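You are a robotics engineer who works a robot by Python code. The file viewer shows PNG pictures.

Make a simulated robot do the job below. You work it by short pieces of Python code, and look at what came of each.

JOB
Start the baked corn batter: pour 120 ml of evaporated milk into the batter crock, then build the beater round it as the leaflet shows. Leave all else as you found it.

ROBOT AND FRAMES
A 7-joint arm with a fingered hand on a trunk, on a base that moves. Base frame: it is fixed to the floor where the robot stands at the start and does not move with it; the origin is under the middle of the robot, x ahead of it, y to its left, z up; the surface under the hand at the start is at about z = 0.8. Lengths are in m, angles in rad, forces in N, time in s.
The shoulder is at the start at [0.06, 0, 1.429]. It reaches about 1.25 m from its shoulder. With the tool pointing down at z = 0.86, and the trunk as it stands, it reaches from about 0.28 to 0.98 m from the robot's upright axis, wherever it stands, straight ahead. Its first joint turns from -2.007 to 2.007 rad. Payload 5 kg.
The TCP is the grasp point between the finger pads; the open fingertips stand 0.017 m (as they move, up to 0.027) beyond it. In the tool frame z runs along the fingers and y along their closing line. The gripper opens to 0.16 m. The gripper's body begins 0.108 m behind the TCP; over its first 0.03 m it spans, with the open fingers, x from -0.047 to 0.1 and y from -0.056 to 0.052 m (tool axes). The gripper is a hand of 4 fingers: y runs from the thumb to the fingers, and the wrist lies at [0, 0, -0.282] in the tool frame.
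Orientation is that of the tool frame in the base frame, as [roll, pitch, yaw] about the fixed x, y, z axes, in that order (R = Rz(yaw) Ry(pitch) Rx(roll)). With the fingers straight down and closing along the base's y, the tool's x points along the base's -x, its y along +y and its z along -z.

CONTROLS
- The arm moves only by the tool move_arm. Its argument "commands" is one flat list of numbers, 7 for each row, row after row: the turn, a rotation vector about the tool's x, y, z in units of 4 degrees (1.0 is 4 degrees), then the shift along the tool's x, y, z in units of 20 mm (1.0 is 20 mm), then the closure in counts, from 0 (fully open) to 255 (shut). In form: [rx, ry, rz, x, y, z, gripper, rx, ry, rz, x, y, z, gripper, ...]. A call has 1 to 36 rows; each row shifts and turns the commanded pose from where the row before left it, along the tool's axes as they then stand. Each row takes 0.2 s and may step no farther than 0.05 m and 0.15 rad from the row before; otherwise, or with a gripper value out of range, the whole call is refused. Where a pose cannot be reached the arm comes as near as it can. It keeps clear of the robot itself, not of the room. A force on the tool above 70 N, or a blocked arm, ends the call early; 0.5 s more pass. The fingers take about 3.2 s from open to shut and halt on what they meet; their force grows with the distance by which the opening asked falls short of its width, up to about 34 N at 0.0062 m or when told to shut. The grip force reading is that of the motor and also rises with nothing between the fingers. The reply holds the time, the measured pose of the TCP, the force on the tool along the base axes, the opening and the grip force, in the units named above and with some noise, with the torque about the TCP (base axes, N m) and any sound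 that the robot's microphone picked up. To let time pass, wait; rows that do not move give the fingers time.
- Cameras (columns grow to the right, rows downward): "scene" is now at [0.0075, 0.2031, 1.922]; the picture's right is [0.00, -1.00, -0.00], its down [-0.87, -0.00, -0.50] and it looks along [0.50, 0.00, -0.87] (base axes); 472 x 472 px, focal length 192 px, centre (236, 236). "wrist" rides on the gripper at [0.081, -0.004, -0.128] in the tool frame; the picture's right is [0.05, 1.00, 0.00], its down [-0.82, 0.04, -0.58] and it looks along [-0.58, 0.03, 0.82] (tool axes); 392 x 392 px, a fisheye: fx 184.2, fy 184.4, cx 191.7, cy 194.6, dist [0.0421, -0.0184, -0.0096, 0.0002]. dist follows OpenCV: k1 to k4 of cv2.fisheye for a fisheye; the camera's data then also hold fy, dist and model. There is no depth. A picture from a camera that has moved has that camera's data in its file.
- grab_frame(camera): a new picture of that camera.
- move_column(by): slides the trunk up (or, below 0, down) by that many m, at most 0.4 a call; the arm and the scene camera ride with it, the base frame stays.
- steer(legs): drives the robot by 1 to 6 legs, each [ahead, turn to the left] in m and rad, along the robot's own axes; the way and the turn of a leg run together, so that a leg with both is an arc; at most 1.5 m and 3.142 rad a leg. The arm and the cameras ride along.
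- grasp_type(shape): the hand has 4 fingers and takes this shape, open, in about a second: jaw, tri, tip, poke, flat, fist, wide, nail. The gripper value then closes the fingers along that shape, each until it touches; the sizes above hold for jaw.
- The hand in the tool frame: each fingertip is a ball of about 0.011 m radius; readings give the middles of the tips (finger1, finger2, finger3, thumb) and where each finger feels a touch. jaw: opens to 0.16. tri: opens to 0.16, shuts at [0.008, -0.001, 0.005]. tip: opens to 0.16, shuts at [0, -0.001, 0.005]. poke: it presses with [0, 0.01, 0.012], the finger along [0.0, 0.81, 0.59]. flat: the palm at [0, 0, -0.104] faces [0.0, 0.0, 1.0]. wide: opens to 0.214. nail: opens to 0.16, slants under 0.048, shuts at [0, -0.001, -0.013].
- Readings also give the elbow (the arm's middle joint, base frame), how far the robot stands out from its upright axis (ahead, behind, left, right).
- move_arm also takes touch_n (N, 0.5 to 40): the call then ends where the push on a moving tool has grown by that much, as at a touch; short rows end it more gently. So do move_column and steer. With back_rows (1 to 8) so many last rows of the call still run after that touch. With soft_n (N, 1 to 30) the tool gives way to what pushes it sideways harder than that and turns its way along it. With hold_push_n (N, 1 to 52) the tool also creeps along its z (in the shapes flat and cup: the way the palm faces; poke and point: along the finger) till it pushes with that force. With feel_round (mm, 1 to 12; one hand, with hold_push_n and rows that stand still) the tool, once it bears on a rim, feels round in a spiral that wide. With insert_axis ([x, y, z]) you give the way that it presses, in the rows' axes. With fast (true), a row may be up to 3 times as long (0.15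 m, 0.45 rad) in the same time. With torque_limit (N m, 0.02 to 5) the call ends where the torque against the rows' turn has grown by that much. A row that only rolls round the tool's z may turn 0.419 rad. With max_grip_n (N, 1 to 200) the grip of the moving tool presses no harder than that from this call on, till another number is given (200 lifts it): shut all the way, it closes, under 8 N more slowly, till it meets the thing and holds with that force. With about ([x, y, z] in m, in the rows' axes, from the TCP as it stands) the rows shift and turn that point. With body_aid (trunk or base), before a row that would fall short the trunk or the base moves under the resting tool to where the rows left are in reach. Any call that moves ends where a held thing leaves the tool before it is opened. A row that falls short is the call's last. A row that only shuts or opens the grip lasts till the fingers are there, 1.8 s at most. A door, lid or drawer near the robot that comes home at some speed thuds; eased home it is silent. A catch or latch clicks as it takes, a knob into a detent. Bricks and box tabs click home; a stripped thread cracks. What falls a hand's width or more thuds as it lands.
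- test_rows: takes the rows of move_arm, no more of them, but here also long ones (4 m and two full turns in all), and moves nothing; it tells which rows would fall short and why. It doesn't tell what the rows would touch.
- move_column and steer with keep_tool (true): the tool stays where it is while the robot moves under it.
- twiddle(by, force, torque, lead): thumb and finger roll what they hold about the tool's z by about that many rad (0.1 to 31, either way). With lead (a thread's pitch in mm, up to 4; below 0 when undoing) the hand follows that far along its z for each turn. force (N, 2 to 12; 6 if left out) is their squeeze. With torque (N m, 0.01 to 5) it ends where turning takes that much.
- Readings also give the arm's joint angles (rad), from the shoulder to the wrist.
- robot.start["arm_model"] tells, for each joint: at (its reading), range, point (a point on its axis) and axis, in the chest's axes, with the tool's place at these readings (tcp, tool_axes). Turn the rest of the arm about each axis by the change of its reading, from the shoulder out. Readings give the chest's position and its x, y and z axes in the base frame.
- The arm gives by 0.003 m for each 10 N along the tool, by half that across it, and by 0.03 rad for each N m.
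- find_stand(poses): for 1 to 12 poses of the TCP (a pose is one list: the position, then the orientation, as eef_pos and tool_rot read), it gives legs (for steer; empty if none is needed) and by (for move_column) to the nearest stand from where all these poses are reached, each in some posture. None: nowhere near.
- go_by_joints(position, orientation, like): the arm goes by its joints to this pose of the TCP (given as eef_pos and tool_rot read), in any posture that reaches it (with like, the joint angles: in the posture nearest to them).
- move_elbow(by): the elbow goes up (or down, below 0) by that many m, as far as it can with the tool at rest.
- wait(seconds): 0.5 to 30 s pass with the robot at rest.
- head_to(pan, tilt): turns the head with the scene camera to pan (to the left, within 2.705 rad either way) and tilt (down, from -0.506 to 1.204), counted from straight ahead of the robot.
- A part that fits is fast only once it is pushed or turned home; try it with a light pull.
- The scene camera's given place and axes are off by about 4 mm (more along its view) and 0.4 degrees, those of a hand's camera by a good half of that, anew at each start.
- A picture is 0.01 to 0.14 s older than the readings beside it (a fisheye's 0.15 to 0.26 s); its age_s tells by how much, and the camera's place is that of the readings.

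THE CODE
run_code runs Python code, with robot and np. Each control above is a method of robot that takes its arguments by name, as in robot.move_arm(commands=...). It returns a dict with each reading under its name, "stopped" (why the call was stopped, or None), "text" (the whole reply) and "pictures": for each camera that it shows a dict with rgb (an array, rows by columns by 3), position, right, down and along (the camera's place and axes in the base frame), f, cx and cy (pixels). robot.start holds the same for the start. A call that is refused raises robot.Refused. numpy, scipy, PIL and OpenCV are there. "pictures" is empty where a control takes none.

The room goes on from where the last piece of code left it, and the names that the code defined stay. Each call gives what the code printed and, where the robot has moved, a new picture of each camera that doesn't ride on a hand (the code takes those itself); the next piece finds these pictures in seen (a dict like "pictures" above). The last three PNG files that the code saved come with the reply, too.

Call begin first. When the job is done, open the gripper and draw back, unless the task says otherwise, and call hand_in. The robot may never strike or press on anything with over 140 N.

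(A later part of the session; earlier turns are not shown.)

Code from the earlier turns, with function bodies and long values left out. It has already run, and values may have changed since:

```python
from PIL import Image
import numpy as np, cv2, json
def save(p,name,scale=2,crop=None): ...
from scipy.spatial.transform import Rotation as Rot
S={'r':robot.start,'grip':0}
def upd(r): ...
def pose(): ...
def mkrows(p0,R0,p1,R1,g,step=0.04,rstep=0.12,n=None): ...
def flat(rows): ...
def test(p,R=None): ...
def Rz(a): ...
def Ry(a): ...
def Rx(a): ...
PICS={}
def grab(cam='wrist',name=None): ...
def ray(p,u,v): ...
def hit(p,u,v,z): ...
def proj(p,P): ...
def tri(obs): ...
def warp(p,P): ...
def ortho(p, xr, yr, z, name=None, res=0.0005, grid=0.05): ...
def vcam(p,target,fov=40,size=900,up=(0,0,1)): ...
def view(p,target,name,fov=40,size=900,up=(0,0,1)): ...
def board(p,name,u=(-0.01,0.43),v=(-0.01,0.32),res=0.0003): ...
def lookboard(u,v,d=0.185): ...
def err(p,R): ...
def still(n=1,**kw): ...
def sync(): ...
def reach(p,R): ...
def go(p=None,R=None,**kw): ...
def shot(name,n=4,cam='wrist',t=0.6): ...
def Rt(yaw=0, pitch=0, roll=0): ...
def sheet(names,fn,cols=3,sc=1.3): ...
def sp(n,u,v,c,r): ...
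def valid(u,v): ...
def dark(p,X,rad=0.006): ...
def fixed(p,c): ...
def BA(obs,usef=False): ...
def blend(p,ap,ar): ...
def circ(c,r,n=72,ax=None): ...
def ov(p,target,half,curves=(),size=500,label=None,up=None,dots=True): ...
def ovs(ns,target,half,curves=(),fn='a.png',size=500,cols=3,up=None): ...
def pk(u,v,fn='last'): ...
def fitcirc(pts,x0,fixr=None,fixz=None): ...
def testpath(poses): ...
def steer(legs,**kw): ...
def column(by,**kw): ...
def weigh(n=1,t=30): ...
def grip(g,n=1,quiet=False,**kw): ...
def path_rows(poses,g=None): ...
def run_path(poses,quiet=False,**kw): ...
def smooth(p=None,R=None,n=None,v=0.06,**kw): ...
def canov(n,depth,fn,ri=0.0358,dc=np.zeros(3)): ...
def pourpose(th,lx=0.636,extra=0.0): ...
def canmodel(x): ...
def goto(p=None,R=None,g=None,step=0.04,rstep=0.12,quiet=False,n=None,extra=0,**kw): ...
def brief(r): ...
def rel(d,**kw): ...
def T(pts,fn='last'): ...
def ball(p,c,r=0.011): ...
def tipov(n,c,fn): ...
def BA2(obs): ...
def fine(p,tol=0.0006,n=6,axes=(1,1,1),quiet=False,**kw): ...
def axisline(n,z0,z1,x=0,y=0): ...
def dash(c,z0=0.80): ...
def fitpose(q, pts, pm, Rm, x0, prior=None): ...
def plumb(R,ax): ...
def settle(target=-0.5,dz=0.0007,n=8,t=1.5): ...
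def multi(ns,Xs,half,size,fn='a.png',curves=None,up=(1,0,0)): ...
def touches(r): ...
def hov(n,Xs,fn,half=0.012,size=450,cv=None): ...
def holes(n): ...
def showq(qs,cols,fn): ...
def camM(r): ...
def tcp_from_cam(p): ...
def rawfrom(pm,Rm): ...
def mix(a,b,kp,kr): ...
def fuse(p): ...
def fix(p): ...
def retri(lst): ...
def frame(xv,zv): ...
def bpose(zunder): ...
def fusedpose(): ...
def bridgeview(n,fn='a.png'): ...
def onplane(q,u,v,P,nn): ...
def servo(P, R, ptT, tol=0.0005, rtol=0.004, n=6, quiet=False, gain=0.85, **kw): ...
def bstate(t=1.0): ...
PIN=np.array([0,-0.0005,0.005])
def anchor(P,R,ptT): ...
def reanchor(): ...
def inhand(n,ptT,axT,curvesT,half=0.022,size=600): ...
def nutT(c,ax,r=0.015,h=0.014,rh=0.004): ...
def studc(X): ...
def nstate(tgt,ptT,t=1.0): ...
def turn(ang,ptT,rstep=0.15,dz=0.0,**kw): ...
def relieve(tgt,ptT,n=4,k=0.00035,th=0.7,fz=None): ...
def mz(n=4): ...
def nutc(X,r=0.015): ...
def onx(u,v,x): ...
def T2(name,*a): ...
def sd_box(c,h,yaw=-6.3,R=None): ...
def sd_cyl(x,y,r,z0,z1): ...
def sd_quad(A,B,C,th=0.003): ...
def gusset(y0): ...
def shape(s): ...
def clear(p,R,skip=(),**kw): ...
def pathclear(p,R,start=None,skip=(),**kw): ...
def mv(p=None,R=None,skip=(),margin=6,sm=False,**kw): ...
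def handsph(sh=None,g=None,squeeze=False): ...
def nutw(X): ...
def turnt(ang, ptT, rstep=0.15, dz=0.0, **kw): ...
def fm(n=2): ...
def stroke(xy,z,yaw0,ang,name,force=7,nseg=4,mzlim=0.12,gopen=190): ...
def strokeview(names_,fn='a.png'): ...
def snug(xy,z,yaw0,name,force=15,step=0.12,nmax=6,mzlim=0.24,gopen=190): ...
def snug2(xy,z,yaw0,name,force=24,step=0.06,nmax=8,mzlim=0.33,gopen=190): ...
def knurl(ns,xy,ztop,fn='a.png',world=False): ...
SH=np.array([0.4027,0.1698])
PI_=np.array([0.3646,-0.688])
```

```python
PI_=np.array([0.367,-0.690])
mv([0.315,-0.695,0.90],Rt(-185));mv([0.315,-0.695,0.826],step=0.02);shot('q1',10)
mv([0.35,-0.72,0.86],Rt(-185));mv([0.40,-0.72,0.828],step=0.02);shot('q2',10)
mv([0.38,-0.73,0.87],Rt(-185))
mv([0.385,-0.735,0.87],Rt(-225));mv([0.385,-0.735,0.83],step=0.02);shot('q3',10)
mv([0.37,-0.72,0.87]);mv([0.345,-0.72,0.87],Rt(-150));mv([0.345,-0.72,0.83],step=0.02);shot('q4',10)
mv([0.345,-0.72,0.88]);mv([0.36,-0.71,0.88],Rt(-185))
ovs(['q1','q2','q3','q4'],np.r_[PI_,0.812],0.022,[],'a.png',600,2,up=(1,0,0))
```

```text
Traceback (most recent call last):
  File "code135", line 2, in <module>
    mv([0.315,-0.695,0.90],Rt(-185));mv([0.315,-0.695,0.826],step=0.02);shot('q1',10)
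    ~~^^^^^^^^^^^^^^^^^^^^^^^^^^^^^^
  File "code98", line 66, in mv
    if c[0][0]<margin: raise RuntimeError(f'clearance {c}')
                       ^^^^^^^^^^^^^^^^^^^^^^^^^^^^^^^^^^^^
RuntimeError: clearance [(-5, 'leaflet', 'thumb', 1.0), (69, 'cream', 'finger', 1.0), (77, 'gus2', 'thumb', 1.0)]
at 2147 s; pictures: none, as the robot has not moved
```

```python
print(clear(*S['cmd'])[:2])
mv([0.335,-0.73,0.91],Rt(-185));mv([0.32,-0.72,0.826],step=0.02);shot('q1',10)
mv([0.35,-0.73,0.85],Rt(-185));mv([0.40,-0.72,0.828],step=0.02);shot('q2',10)
mv([0.38,-0.74,0.86],Rt(-185))
mv([0.385,-0.74,0.86],Rt(-225));mv([0.385,-0.74,0.83],step=0.02);shot('q3',10)
mv([0.37,-0.735,0.86]);mv([0.345,-0.735,0.86],Rt(-150));mv([0.345,-0.735,0.83],step=0.02);shot('q4',10)
mv([0.345,-0.735,0.86]);mv([0.36,-0.72,0.85],Rt(-185))
ovs(['q1','q2','q3','q4'],np.r_[PI_,0.812],0.022,[],'a.png',600,2,up=(1,0,0))
```

```text
[(19, 'leaflet', 'thumb'), (84, 'cream', 'thumb')]
at 2164 s; pictures: scene, a.png
```

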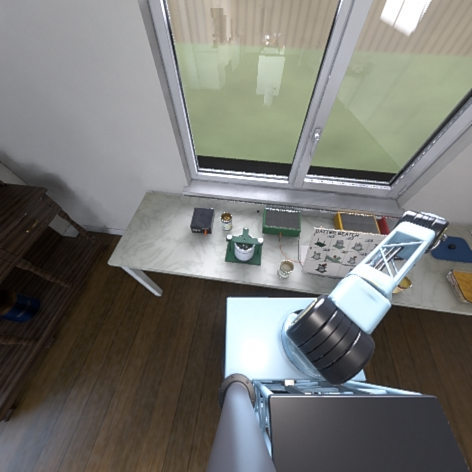

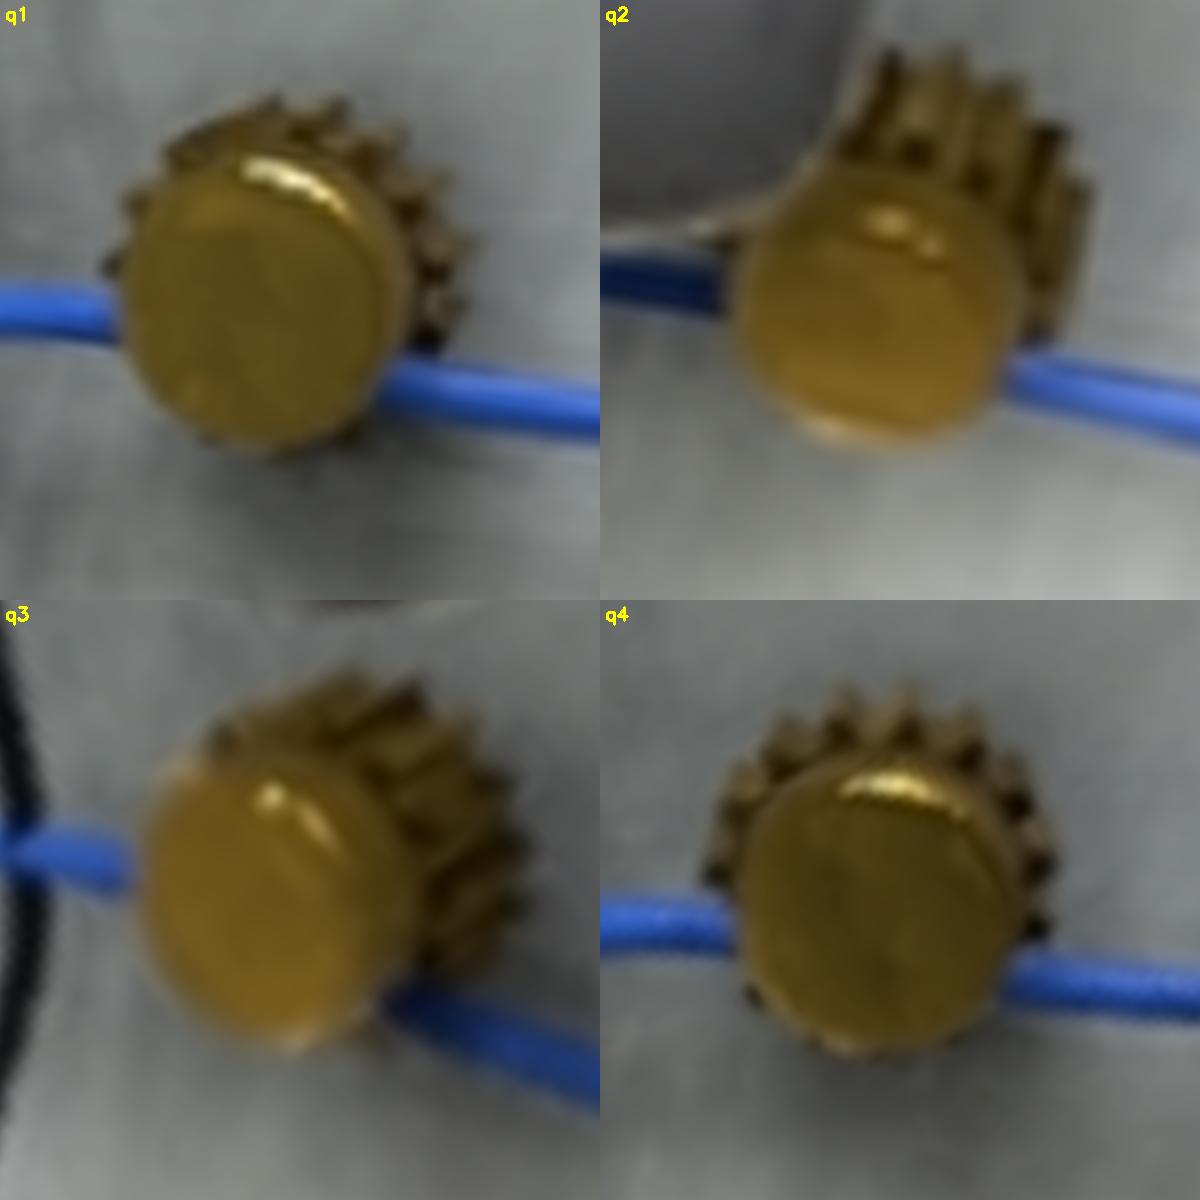

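```python
X=T([(260,312),(878,320),(270,915),(882,916)])
def pinw(X,h=0.022,ht=0.014): 
    X=np.array(X);b=X-[0,0,h]
    return [circ(X-[0,0,0.001],0.0100,36),circ(b+[0,0,ht],0.0135,36),circ(b,0.0135,36),[X]]
ovs(['q1','q2','q3','q4'],X-[0,0,0.01],0.022,pinw(X,X[2]-0.8),'a.png',600,2,up=(1,0,0))
```

```text
[ 0.3663 -0.6884  0.814 ] [12.8  5.2  4.2  4.2]
at 2164 s; pictures: a.png
```

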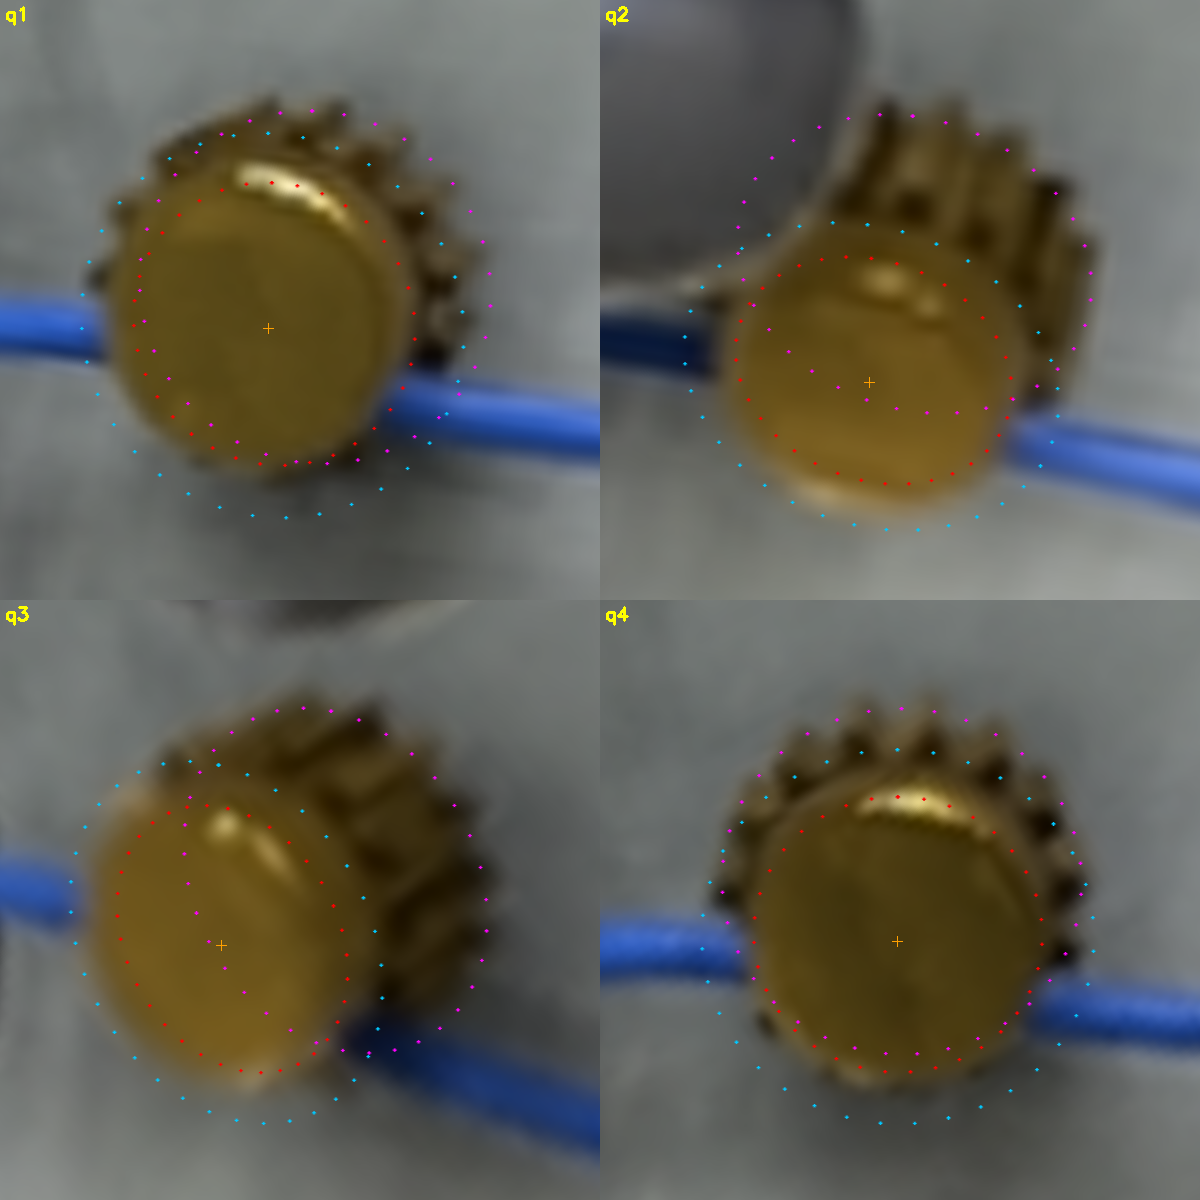

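```python
PI_=np.array([0.3663,-0.6884])
mv([0.37,-0.76,0.87],Rt(-185))
shape('tip');grip(188,6)
Rp=Rt(-185)
mv(np.r_[0.366,-0.70,0.86],Rp,margin=4)
mv(np.r_[PI_,0.835]-Rp@PIN*[1,1,0],Rp,margin=4,step=0.01)
servo(np.r_[PI_,0.829],Rp,PIN,tol=0.0007,rtol=0.006,n=4)
shot('q5',6)
def pinT(c,h=0.0175,ht=0.012,ax=(0,0,1)):
    ax=np.array(ax,float);c=np.array(c,float) # c: top centre, ax points from top to bottom
    return [circ(c+ax*0.001,0.0108,36,ax),circ(c+ax*(h-ht),0.0137,36,ax),circ(c+ax*h,0.0137,36,ax),np.array([c])]
X=np.r_[PI_,0.8165]
ovs(['q5'],X-[0,0,0.005],0.035,pinT(X,ax=(0,0,-1)),'a.png',800,1,up=(1,0,0))
print(clear(*S['cmd'])[:2],S['r']['elbow'])
```

```text
time:2169.4 | eef_pos:[0.3718, -0.7593, 0.8666] | tool_rot:[-3.137, -0.003, -0.08] | wrist_force:[0.2, -0.1, 0.5] | mean force:[0.2, 0.02, -0.08] | moment:[-0.01, -0.03, 0.01] | gripper_width:0.0427 | gripper_force:0.0
   tips [[0.0304, 0.1237, -0.0154], [-0.0001, 0.0308, 0.0067], [-0.0305, 0.124, -0.0153], [0.0002, -0.0348, 0.0043]]
  servo [ 0.3 -0.6 -0.1] [ 3.2 -4.   6.2]
  servo [ 1.   0.3 -0.6] [ 3.7  5.  -1.8]
  servo [ 1.  -0.  -1.5] [-2.4  1.7 -1.4]
  servo [-0.3  0.9  0.9] [-1.5  1.  -1.8]
  servo [-0.5 -1.2  0.2] [-2.5  1.4 -1.1]
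[(21, 'leaflet', 'palm'), (66, 'gus2', 'thumb')] [0.2026, -0.3633, 1.4066]
at 2177 s; pictures: scene, a.png
```

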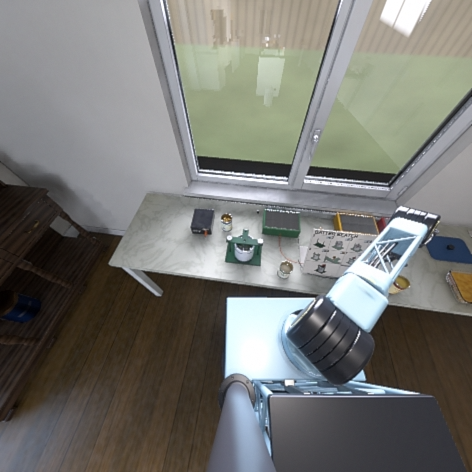

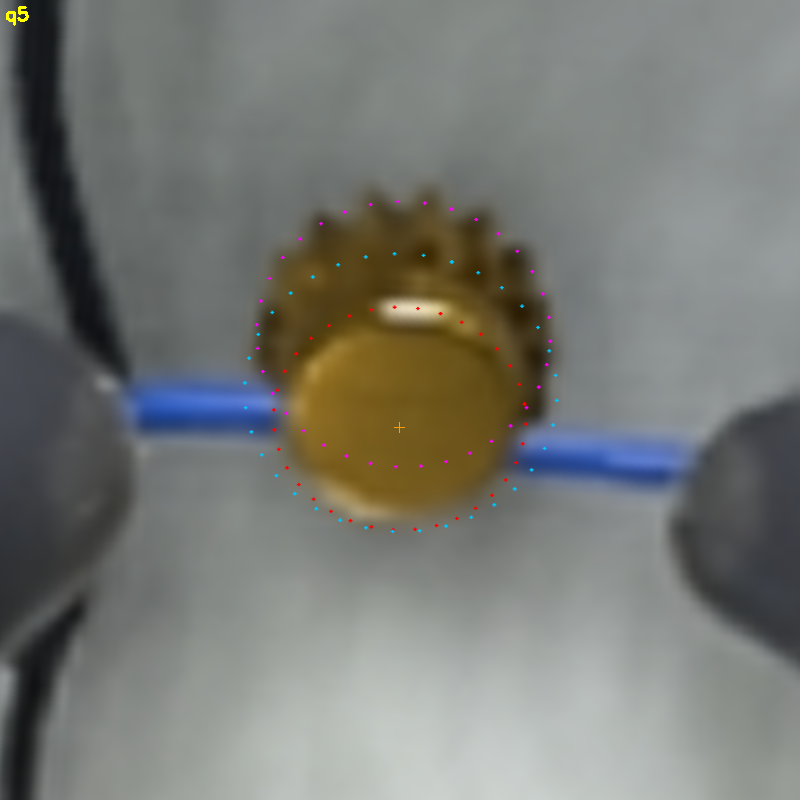

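```python
PI_=np.array([0.3668,-0.6886])
p0=S['cmd'][0].copy()
goto(p0+[0.0005,0,-0.010],step=0.003,quiet=True,touch_n=4)
for i in range(8):
    F,M=fm();pm,Rm=fusedpose();print(pm.round(4),F.round(1),M.round(2),touches(S['r']))
    if F[2]>1.2 or pm[2]<0.8145:break
    rel([0,0,-0.001],quiet=True)
shot('q6',6)
c=np.array([0,-0.0005,0.018-0.0175])
showq([inhand('q6',c+[0,0,0.005],0,pinT(c),0.035,800)],1,'a.png')
```

```text
[ 0.3659 -0.6892  0.8248] [-0. -0.  0.] [ 0.   -0.02  0.  ] []
[ 0.3655 -0.689   0.825 ] [-0.2  0.2  0.1] [ 0. -0. -0.] []
[ 0.3656 -0.6896  0.8232] [-0.3 -0.2  0.1] [-0. -0.  0.] []
[ 0.3657 -0.689   0.821 ] [-0.2  0.  -0.1] [ 0.   -0.   -0.01] []
[ 0.3657 -0.6892  0.8207] [ 0.  -0.2  0.3] [0.02 0.02 0.02] []
[ 0.3656 -0.6893  0.8195] [ 0.1 -0.2 -0.2] [-0.01  0.03  0.  ] []
[ 0.3657 -0.6893  0.8195] [ 0.2 -0.2  0.3] [-0.02 -0.02 -0.01] []
[ 0.3654 -0.6889  0.8174] [0.4 0.  0.4] [-0.05  0.    0.  ] []
at 2194 s; pictures: scene, a.png
```

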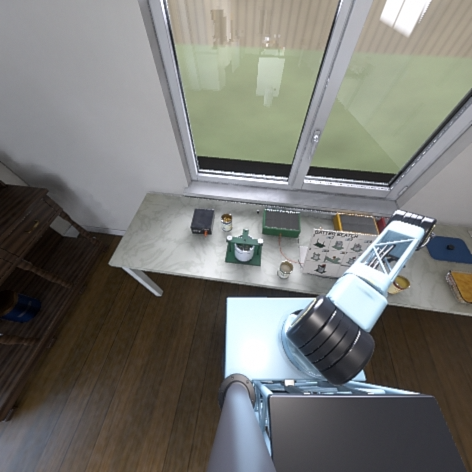

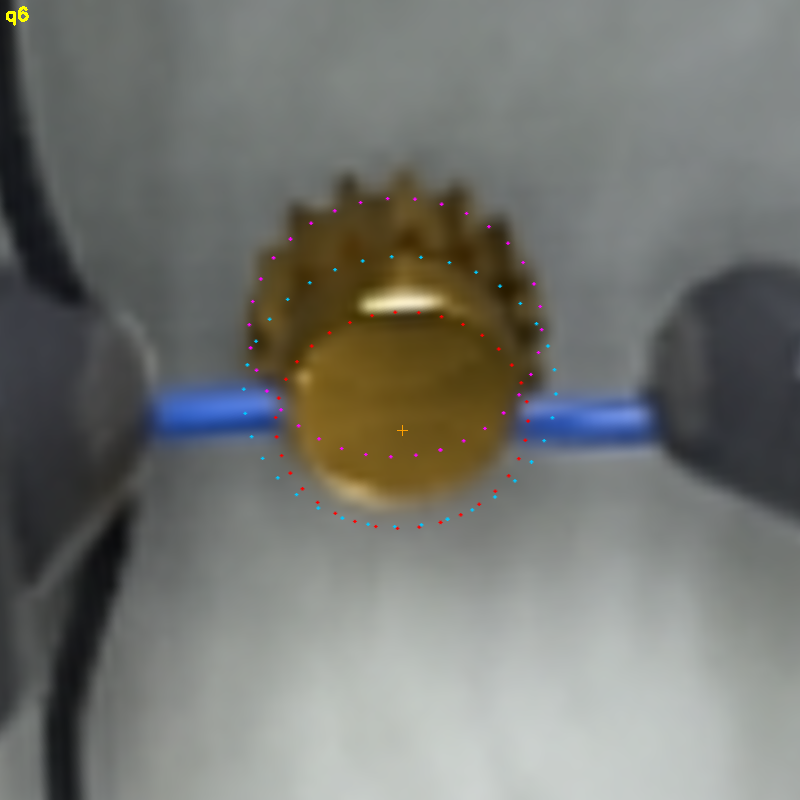

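```python
for i in range(3):
    F,M=fm();pm,Rm=fusedpose();print(pm.round(4),F.round(1),M.round(2),touches(S['r']),Rot.from_matrix(Rm@Rp.T).as_rotvec().round(4))
    if F[2]>1.2 or pm[2]<0.8145:break
    rel([0,0,-0.001],quiet=True)
shot('q7',6)
showq([inhand('q7',c+[0,0,0.005],0,pinT(c),0.035,800)],1,'a.png')
```

```text
[ 0.3649 -0.6881  0.818 ] [-0.   0.6  3.1] [ 0.07 -0.01  0.  ] ['touch: [-, [0.0006, 0.0299, 0.0188], -, [0.0001, -0.0379, 0.0189]]'] [-0.0009  0.0017 -0.0011]
at 2196 s; pictures: scene, a.png
```

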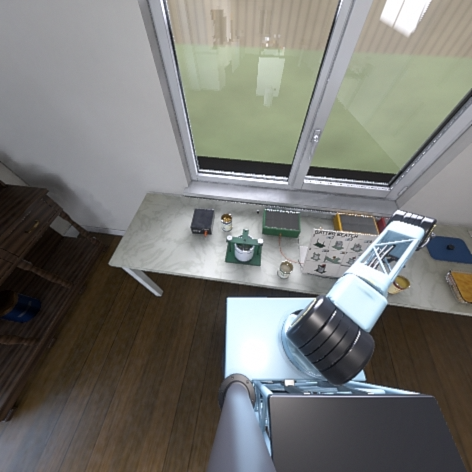

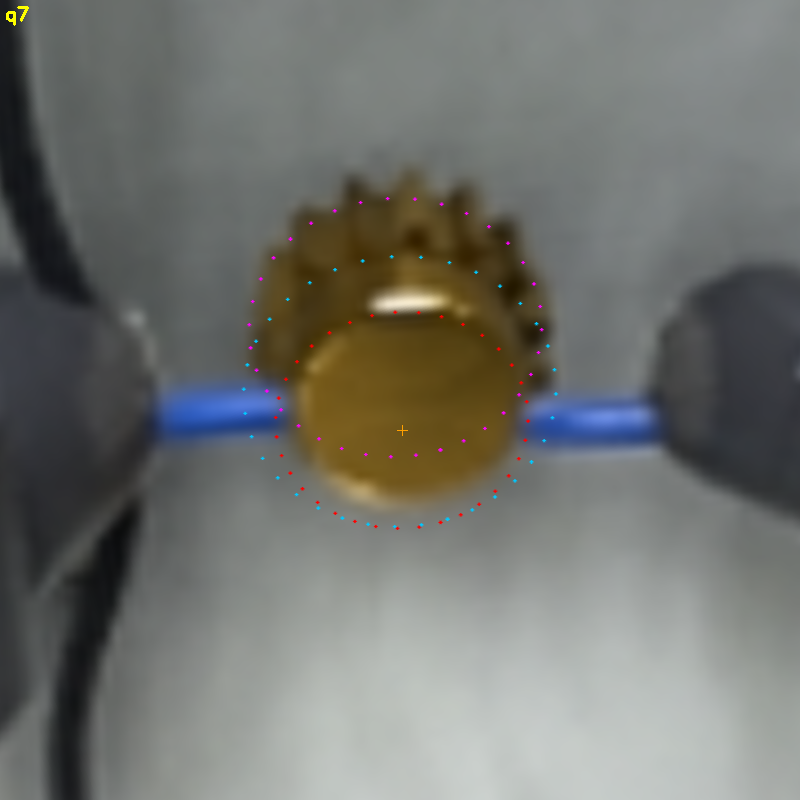

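```python
rel([0,0,0.003],quiet=True);rel([0.0024,-0.0004,0],quiet=True);rel([0,0,-0.0022],quiet=True)
F,M=fm();pm,Rm=fusedpose();print(pm.round(4),F.round(1),M.round(2),touches(S['r']),Rot.from_matrix(Rm@Rp.T).as_rotvec().round(4))
shot('q8',6)
showq([inhand('q8',c+[0,0,0.005],0,pinT(c),0.035,800)],1,'a.png')
```

```text
[ 0.3676 -0.6909  0.8199] [ 0.1 -0.1  2.2] [ 0.07 -0.02  0.  ] ['touch: [-, -, -, [0.0007, -0.0381, 0.0188]]'] [-0.0013  0.     -0.0007]
at 2200 s; pictures: scene, a.png
```

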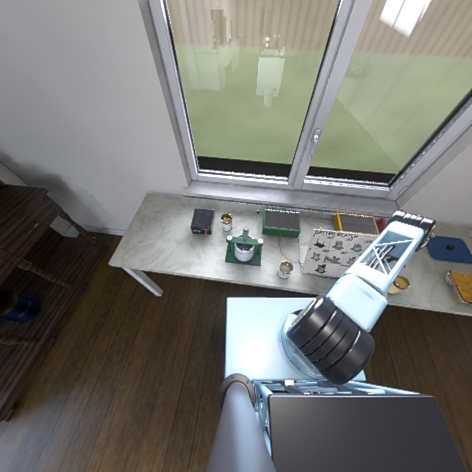

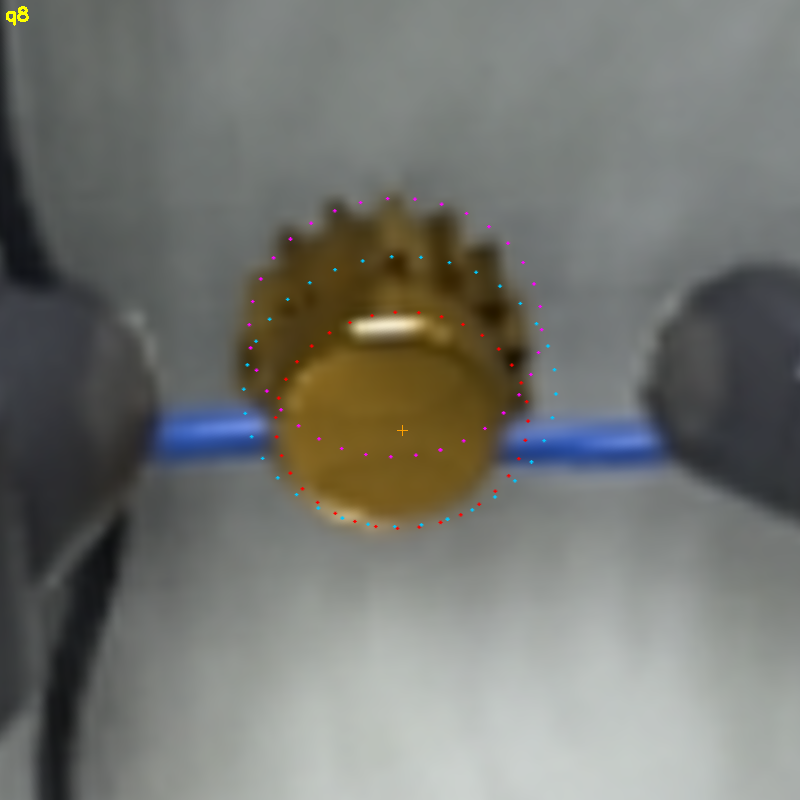

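```python
rel([0,0.0008,0.0006],quiet=True)
grip(205,1,quiet=True,max_grip_n=9);grip(228,5,max_grip_n=9)
F,M=fm();print(F.round(1),M.round(2),touches(S['r']))
shot('q9',6)
showq([inhand('q9',c+[0,0,0.005],0,pinT(c),0.035,800)],1,'a.png')
```

```text
time:2203.3 | eef_pos:[0.3674, -0.6886, 0.8188] | tool_rot:[3.138, 0.0, -0.087] | wrist_force:[0.5, 0.4, -0.1] | mean force:[0.05, 0.44, 0.6] | moment:[0.06, 0.03, 0.01] | gripper_width:0.0202 | gripper_force:8.8
    ['touch: [-, [-0.0003, 0.0112, 0.0055], -, [0.0, -0.0134, 0.0054]]']
   tips [[0.0293, 0.1088, -0.0016], [0.0003, 0.0186, 0.0061], [-0.0298, 0.106, -0.0005], [-0.0006, -0.0226, 0.0045]]
[-0.   0.2  0.2] [ 0.02 -0.    0.  ] ['touch: [-, [-0.0002, 0.0111, 0.0064], -, [0.0001, -0.0128, 0.005]]']
at 2205 s; pictures: scene, a.png
```

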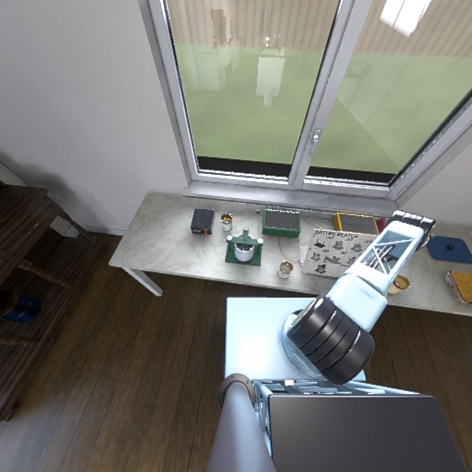

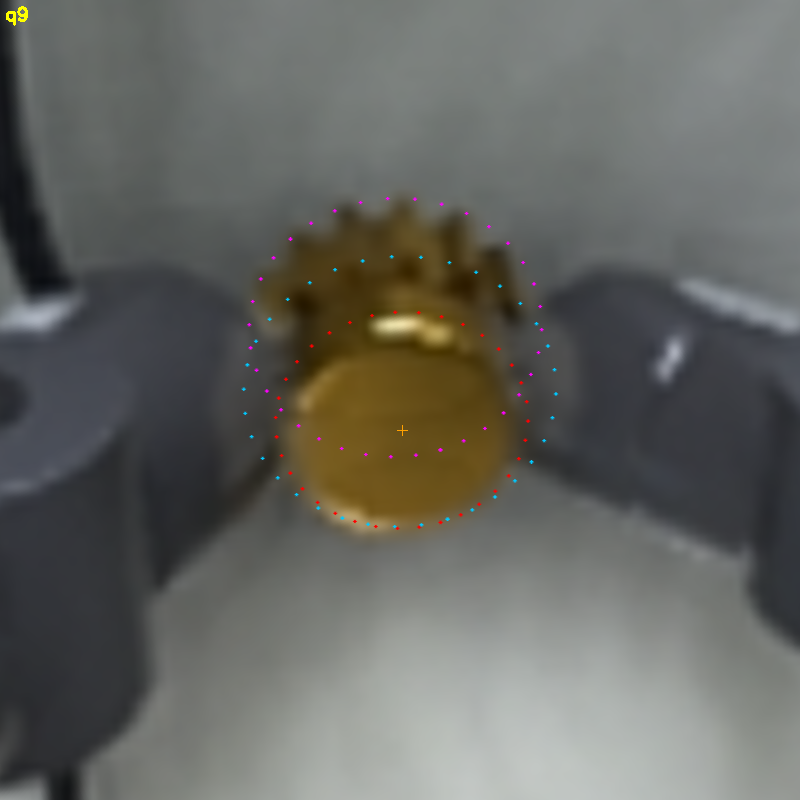

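```python
grip(234,3,max_grip_n=13)
rel([0,0,0.008],quiet=True,step=0.004);rel([0,-0.005,0.022],quiet=True,step=0.008)
F,M=fm(4);print(F.round(2),M.round(2),touches(S['r']),S['r']['gripper_width'])
shot('q10',6)
showq([inhand(n,c+[0,0,0.005],0,pinT(c),0.025,600) for n in ['q9','q10']],2,'a.png')
```

```text
time:2205.7 | eef_pos:[0.3675, -0.6886, 0.8186] | tool_rot:[3.138, 0.0, -0.087] | wrist_force:[0.1, -0.3, -0.1] | mean force:[-0.05, 0.18, -0.06] | moment:[0.0, -0.03, -0.01] | gripper_width:0.02 | gripper_force:13.1
    ['touch: [-, [-0.0004, 0.0106, 0.0065], -, [0.0009, -0.0121, 0.0041]]']
   tips [[0.0298, 0.0952, 0.0045], [0.0003, 0.0186, 0.0061], [-0.0298, 0.0939, 0.0038], [-0.0003, -0.0209, 0.0039]]
[-0.04  0.05 -0.27] [0.   0.01 0.  ] ['touch: [-, [-0.0003, 0.0105, 0.0061], -, [0.0003, -0.0125, 0.0043]]'] 0.0199
at 2210 s; pictures: scene, a.png
```

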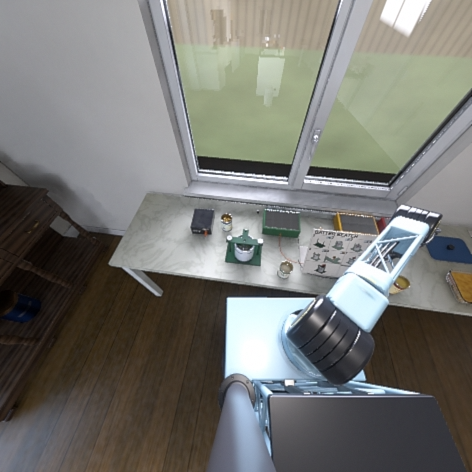

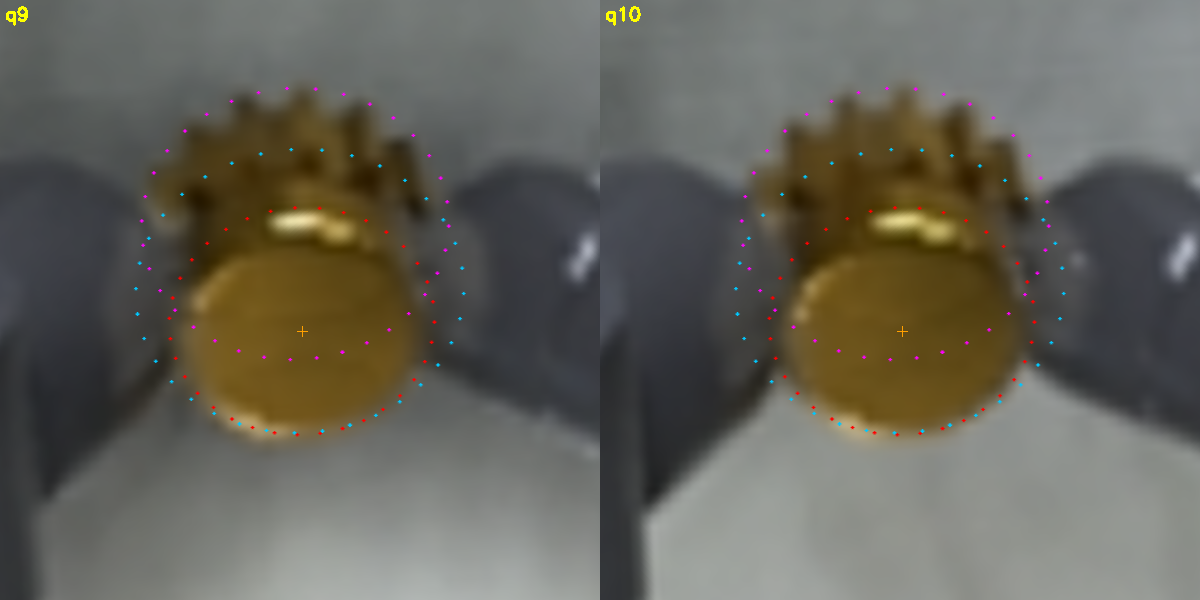

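```python
mv([0.365,-0.74,0.87],Rp,step=0.02)
mv([0.36,-0.75,1.15],Rp,sm=True)
mv([0.25,-0.35,1.25],Rp,sm=True)
print(S['r']['text'])
am=robot.start['arm_model'];print(am)
p=grab('scene');print({k:np.round(v,3) for k,v in p.items() if k in('position','along','right','down')})
```

```text
time: 2223.6
eef_pos: [0.2488, -0.3518, 1.2494]
tool_rot: [-3.135, 0.0, -0.089]
wrist_force: [-0.7, -1.0, -1.4]
moment: [-0.02, 0.02, 0.01]
gripper_width: 0.0199
gripper_force: 13.1
shape: tip
fingertips: [[0.0298, 0.0952, 0.0045], [0.0003, 0.0186, 0.0061], [-0.0298, 0.0939, 0.0038], [-0.0003, -0.0209, 0.0039]]
touch: [-, [0.0006, 0.0107, 0.0058], -, [-0.0005, -0.0109, 0.0039]]
joint angles: [0.353, 0.419, -0.492, 2.159, 0.335, 0.639, 0.604]
elbow: [0.0859, -0.0917, 1.8793]
joints allow a turn about the tool's z of: [3.142, -4.887]
trunk travel left (down, up): [-0.791, 0.199]
robot x, y, heading: [-0.1978, 0.0016, 0.029]
stands out: [0.541, 0.31, 0.35, 0.474]
chest position: [-0.1932, 0.0007, 1.4372]
chest axes: [[0.9997, 0.024, -0.0001], [-0.024, 0.9997, 0.0001], [0.0001, -0.0001, 1.0]]
head pan, tilt: [0.002, 1.0]
{'at': [0.66008, 0.78627, 0.10926, 2.07642, -0.27157, 0.29217, -1.89298], 'range': [[-1.95477, 1.95477], [-0.31416, 2.70526], [-2.56563, 2.56563], [0.03491, 2.56563], [-2.86234, 2.86234], [-2.00713, 2.00713], [-3.00197, 3.00197]], 'point': [[0.0599, 0.0001, -0.0999], [0.0599, 0.0001, 0.0001], [0.1436, -0.0649, 0.1059], [0.3658, -0.2314, 0.3224], [0.4402, -0.2685, 0.1932], [0.5258, -0.2971, -0.1068], [0.5258, -0.2971, -0.1768]], 'axis': [[0.0001, -0.0001, -1.0], [0.6132, 0.7899, 0.0], [0.5589, -0.4339, 0.7066], [0.5487, 0.8325, 0.0772], [0.2732, -0.0913, -0.9576], [0.3167, 0.9485, -0.0001], [0.0, -0.0001, -1.0]], 'slides': [False, False, False, False, False, False, False], 'tcp':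 [0.5258, -0.2971, -0.3886], 'tool_axes': [[-1.0, 0.0, 0.0], [0.0, 1.0, -0.0001], [0.0, -0.0001, -1.0]]}
{'position': array([-0.188,  0.204,  1.934]), 'right': array([ 0.025, -1.   , -0.   ]), 'down': array([-0.841, -0.021, -0.54 ]), 'along': array([ 0.54 ,  0.014, -0.841])}
at 2224 s; pictures: scene
```

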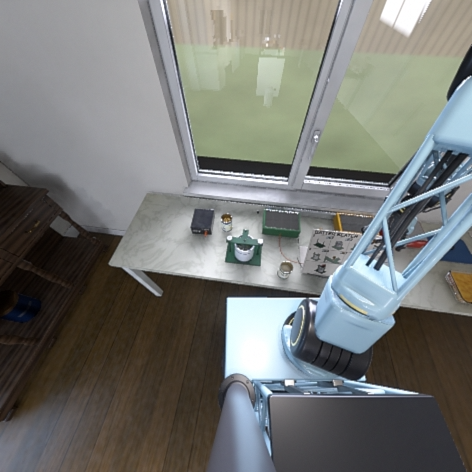

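```python
from scipy.optimize import least_squares
AT=np.array(am['at']);RG=np.array(am['range']);PT=np.array(am['point']);AX=np.array(am['axis']);AX/=np.linalg.norm(AX,axis=1)[:,None]
def afk(q):
    R=np.eye(3);t=np.zeros(3);pts=[]
    for i in range(7):
        pts.append(R@PT[i]+t)
        Ri=Rot.from_rotvec(AX[i]*(q[i]-AT[i])).as_matrix();t=t+R@(PT[i]-Ri@PT[i]);R=R@Ri
    Cp=np.array(S['r']['chest position']);CR=np.array(S['r']['chest axes']).T
    return Cp+CR@(R@np.array(am['tcp'])+t),CR@R@np.array(am['tool_axes']).T,Cp+np.array(pts)@CR.T
q0=np.array(S['r']['joint angles']);print(afk(q0)[:2])
CAM=np.array(p['position']);res=[]
for az in range(-100,21,20):
  for el in (15,30,45,60):
    d=np.array([np.cos(np.radians(el))*np.cos(np.radians(az)),np.cos(np.radians(el))*np.sin(np.radians(az)),-np.sin(np.radians(el))])
    def f(q):
        P,R,pts=afk(q);return np.r_[(P-CAM-0.14*d)*10,R[:,2]+d,0.01*(q-q0)]
    best=None
    for qi in ([0.5,0.8,-1.5,2,0.3,0.6,0.6],[1,1.2,-2.0,2.2,-1,1,0.6],[0.5,0.5,-1,2.2,1.5,-1,0.6],[0.5,1,-1.5,2.2,0,-1,0.6],[-0.5,1,1.5,2.2,0,1,0.6]):
        s=least_squares(f,np.array(qi,float),bounds=(RG[:,0]+0.12,RG[:,1]-0.12))
        e=np.linalg.norm(f(s.x)[:6])
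        if e<0.02 and (best is None or s.cost<best[0]):best=(s.cost,s.x)
    if best: res.append((az,el,best[1]));print(az,el,best[1].round(2),afk(best[1])[2][[3,5]].round(2).tolist())
```

```text
(array([ 0.24895136, -0.351699  ,  1.24926572]), array([[ 9.95881421e-01, -9.05316020e-02,  5.70342056e-04],
       [-9.05333502e-02, -9.95868149e-01,  5.14323643e-03],
       [ 1.00222206e-04, -5.17117770e-03, -9.99986639e-01]]))
-40 15 [1.8  0.97 2.45 2.31 1.27 1.55 0.6 ] [[-0.19, -0.39, 1.75], [0.13, -0.06, 1.82]]
-20 15 [1.01 1.2  2.37 2.21 0.98 1.21 0.6 ] [[0.14, -0.36, 1.65], [0.19, 0.07, 1.82]]
-20 30 [1.02 1.26 2.28 2.44 1.25 1.14 0.6 ] [[0.15, -0.37, 1.62], [0.16, 0.08, 1.72]]
0 15 [0.73 1.05 2.18 2.08 1.01 1.48 0.6 ] [[0.21, -0.24, 1.71], [0.22, 0.2, 1.82]]
0 30 [0.72 1.12 2.11 2.31 1.21 1.39 0.6 ] [[0.23, -0.25, 1.67], [0.18, 0.2, 1.72]]
20 15 [0.44 0.89 1.99 1.95 1.06 1.76 0.6 ] [[0.23, -0.11, 1.77], [0.19, 0.34, 1.82]]
20 30 [0.43 0.99 1.95 2.18 1.2  1.65 0.6 ] [[0.26, -0.12, 1.72], [0.16, 0.33, 1.72]]
20 45 [0.39 1.05 1.89 2.41 1.37 1.59 0.6 ] [[0.28, -0.11, 1.7], [0.09, 0.31, 1.64]]
at 2224 s; pictures: none, as the robot has not moved
```

```python
def solve(az,el,D,qi):
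    d=np.array([np.cos(np.radians(el))*np.cos(np.radians(az)),np.cos(np.radians(el))*np.sin(np.radians(az)),-np.sin(np.radians(el))])
    def f(q):
        P,R,pts=afk(q);return np.r_[(P-CAM-D*d)*10,R[:,2]+d,0.01*(q-qi)]
    return least_squares(f,np.array(qi,float),bounds=(RG[:,0]+0.12,RG[:,1]-0.12)).x
q1=solve(0,22,0.26,np.array([0.72,1.05,2.0,2.1,1.1,1.4,0.6]));print(q1.round(2))
for t in np.linspace(0,1,9):
    P,R,pts=afk(q0+(q1-q0)*t);print(round(t,2),P.round(2),R[:,2].round(2),pts[3].round(2),pts[5].round(2))
```

```text
[0.7  1.15 1.96 2.05 0.94 1.6  0.6 ]
0.0 [ 0.25 -0.35  1.25] [ 0.    0.01 -1.  ] [ 0.09 -0.09  1.88] [ 0.25 -0.35  1.53]
0.12 [ 0.3  -0.19  1.2 ] [-0.09  0.27 -0.96] [ 0.13 -0.11  1.85] [ 0.33 -0.27  1.47]
0.25 [ 0.32 -0.02  1.19] [-0.22  0.51 -0.83] [ 0.16 -0.12  1.82] [ 0.38 -0.16  1.42]
0.38 [0.3  0.14 1.22] [-0.38  0.69 -0.62] [ 0.19 -0.14  1.8 ] [ 0.41 -0.05  1.4 ]
0.5 [0.26 0.27 1.31] [-0.55  0.76 -0.35] [ 0.21 -0.15  1.77] [0.41 0.05 1.41]
0.62 [0.21 0.35 1.43] [-0.7   0.71 -0.06] [ 0.23 -0.17  1.74] [0.4  0.14 1.45]
0.75 [0.15 0.36 1.58] [-0.81  0.55  0.19] [ 0.24 -0.19  1.71] [0.38 0.21 1.53]
0.88 [0.1  0.31 1.72] [-0.89  0.3   0.34] [ 0.24 -0.22  1.68] [0.35 0.23 1.63]
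1.0 [0.05 0.2  1.84] [-0.93  0.    0.37] [ 0.24 -0.25  1.65] [0.31 0.2  1.73]
at 2224 s; pictures: none, as the robot has not moved
```

```python
def gj(q):
    P,R,pts=afk(q)
    r=upd(robot.go_by_joints(position=[float(x) for x in P],orientation=[float(x) for x in Rot.from_matrix(R).as_euler('xyz')],like=[float(x) for x in q]));sync()
    print(r['stopped'],r['eef_pos'],r['joint angles'],r['gripper_width'],touches(r));return r
for t in (0.25,0.5,0.75,1.0):
    r=gj(q0+(q1-q0)*t)
    if r['stopped']:break
upd(robot.head_to(pan=0,tilt=0.4))
shot('u0',4,cam='scene');save(PICS['u0'],'a.png',2)
shot('q11',4);showq([inhand(n,c+[0,0,0.005],0,pinT(c),0.025,500) for n in ['q10','q11']],2,'b.png')
```

```text
None [0.3191, -0.0199, 1.1864] [0.421, 0.599, 0.099, 2.133, 0.496, 0.883, 0.595] 0.0195 ['touch: [-, [-0.0003, 0.0105, 0.005], -, [-0.0003, -0.0106, 0.0038]]']
None [0.2614, 0.2698, 1.3091] [0.515, 0.777, 0.719, 2.107, 0.651, 1.121, 0.59] 0.0195 ['touch: [-, [0.0001, 0.0108, 0.0046], -, [-0.0001, -0.0102, 0.0038]]']
None [0.1539, 0.3623, 1.5797] [0.606, 0.963, 1.34, 2.075, 0.792, 1.363, 0.599] 0.0194 ['touch: [-, [0.0, 0.0115, 0.0051], -, [0.0002, -0.0109, 0.0044]]']
None [0.0533, 0.2068, 1.8348] [0.817, 0.819, 1.782, 2.051, 1.103, 1.915, 0.405] 0.0194 ['touch: [-, [0.0, 0.011, 0.0052], -, [0.0012, -0.0111, 0.0033]]']
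at 2235 s; pictures: scene, a.png, b.png
```

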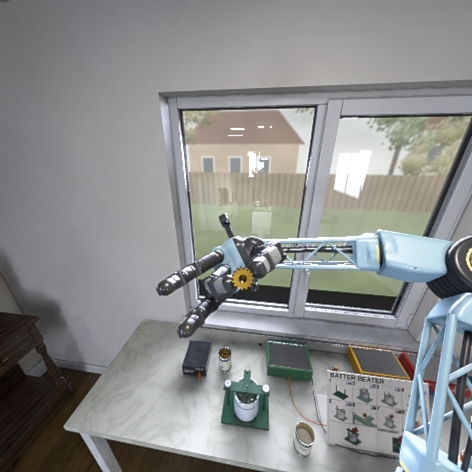

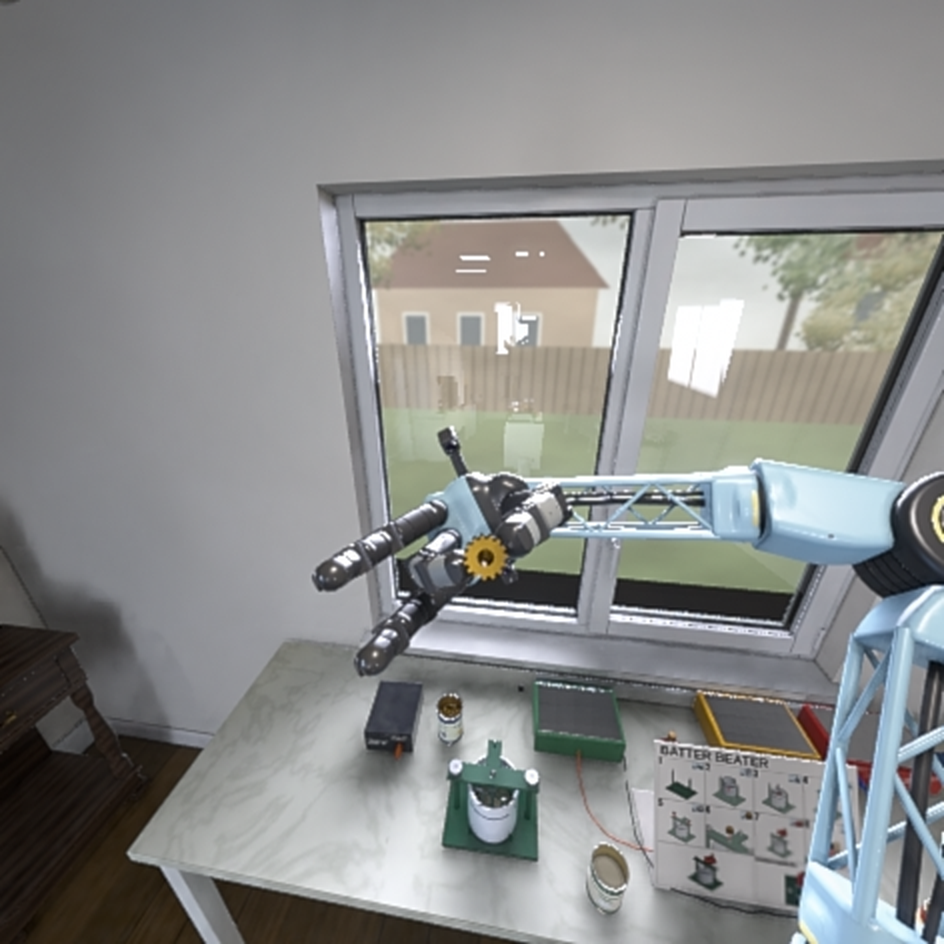

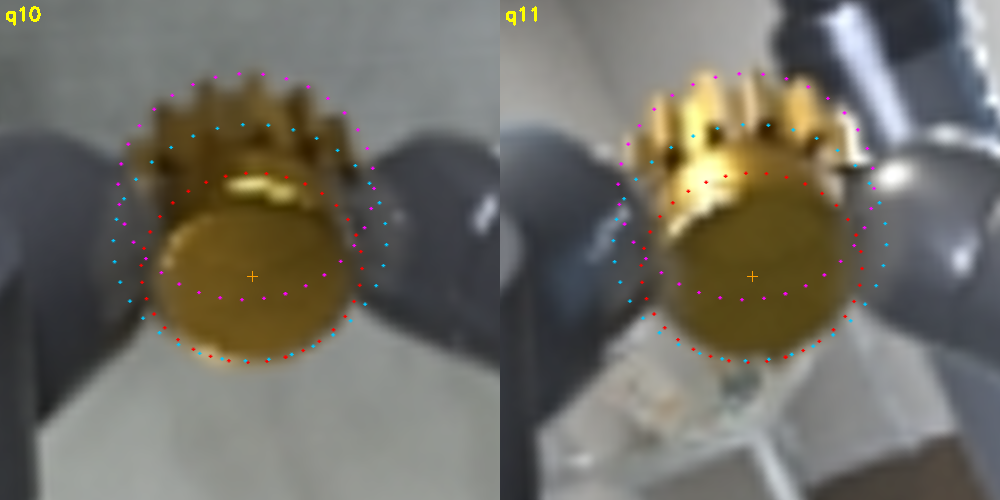

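```python
pu=PICS['u0'];CAM2=np.array(pu['position']);print(CAM2,pu['along'])
P,R=S['cmd'];print(P,R[:,2],np.linalg.norm(P-CAM2))
tgt=CAM2-R[:,2]*0.125
ok,t=reach(tgt,R);print(ok,t)
if ok:
    goto(tgt,R,step=0.015,touch_n=5)
    shot('u1',10,cam='scene');pu=PICS['u1']
    pm,Rm=pu['tcp'];Xb=pm+Rm@np.array([0,-0.0005,0.018])
    showq([ov(pu,Xb,0.025,[],800,'u1',up=Rm[:,0])],1,'a.png')
```

```text
[-0.1647  0.2053  1.9836] [ 0.921   0.0233 -0.3889]
[0.0533 0.2068 1.8348] [-0.92725566  0.0020436   0.37442323] 0.2639463771299012
True every row is in reach
fingertips at the last pose, as now bent (base frame): [[-0.059, 0.302, 1.925], [-0.058, 0.221, 1.932], [-0.079, 0.275, 1.875], [-0.048, 0.185, 1.947]]
time:2241.4 | eef_pos:[-0.0512, 0.2057, 1.9387] | tool_rot:[-0.834, -0.976, 0.928] | wrist_force:[-0.3, 0.1, 0.1] | moment:[0.0, 0.01, -0.01] | gripper_width:0.0194 | gripper_force:13.0
    ['touch: [-, [0.0001, 0.0111, 0.005], -, [-0.0005, -0.0114, 0.0033]]']
at 2242 s; pictures: scene, a.png
```

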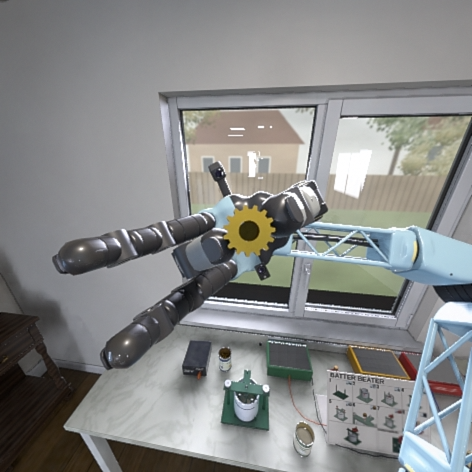

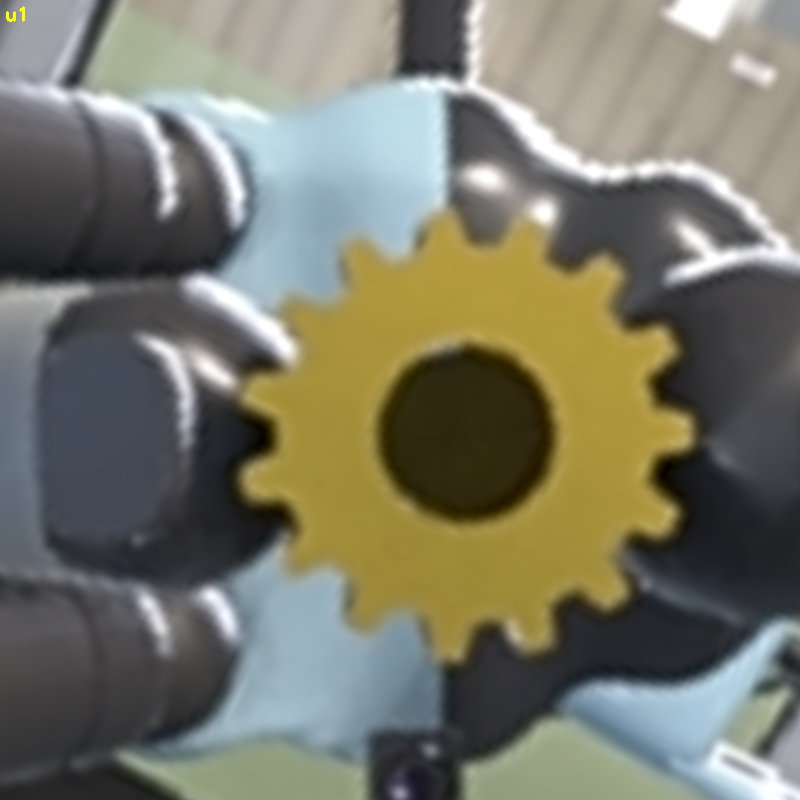

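```python
q=ov(pu,Xb+Rm@np.array([-0.002,-0.0042,0]),0.009,[],700,None,up=Rm[:,0])
im=np.clip((q['im'].astype(float)-5)*3.2,0,255).astype(np.uint8)
raw=pu['rgb'][215:247,233:265].astype(float);raw=cv2.resize(np.clip(raw*2.5,0,255).astype(np.uint8),(700,700),interpolation=cv2.INTER_NEAREST)
Image.fromarray(np.hstack([im,raw])).save('a.png')
```

```text
at 2242 s; pictures: a.png
```

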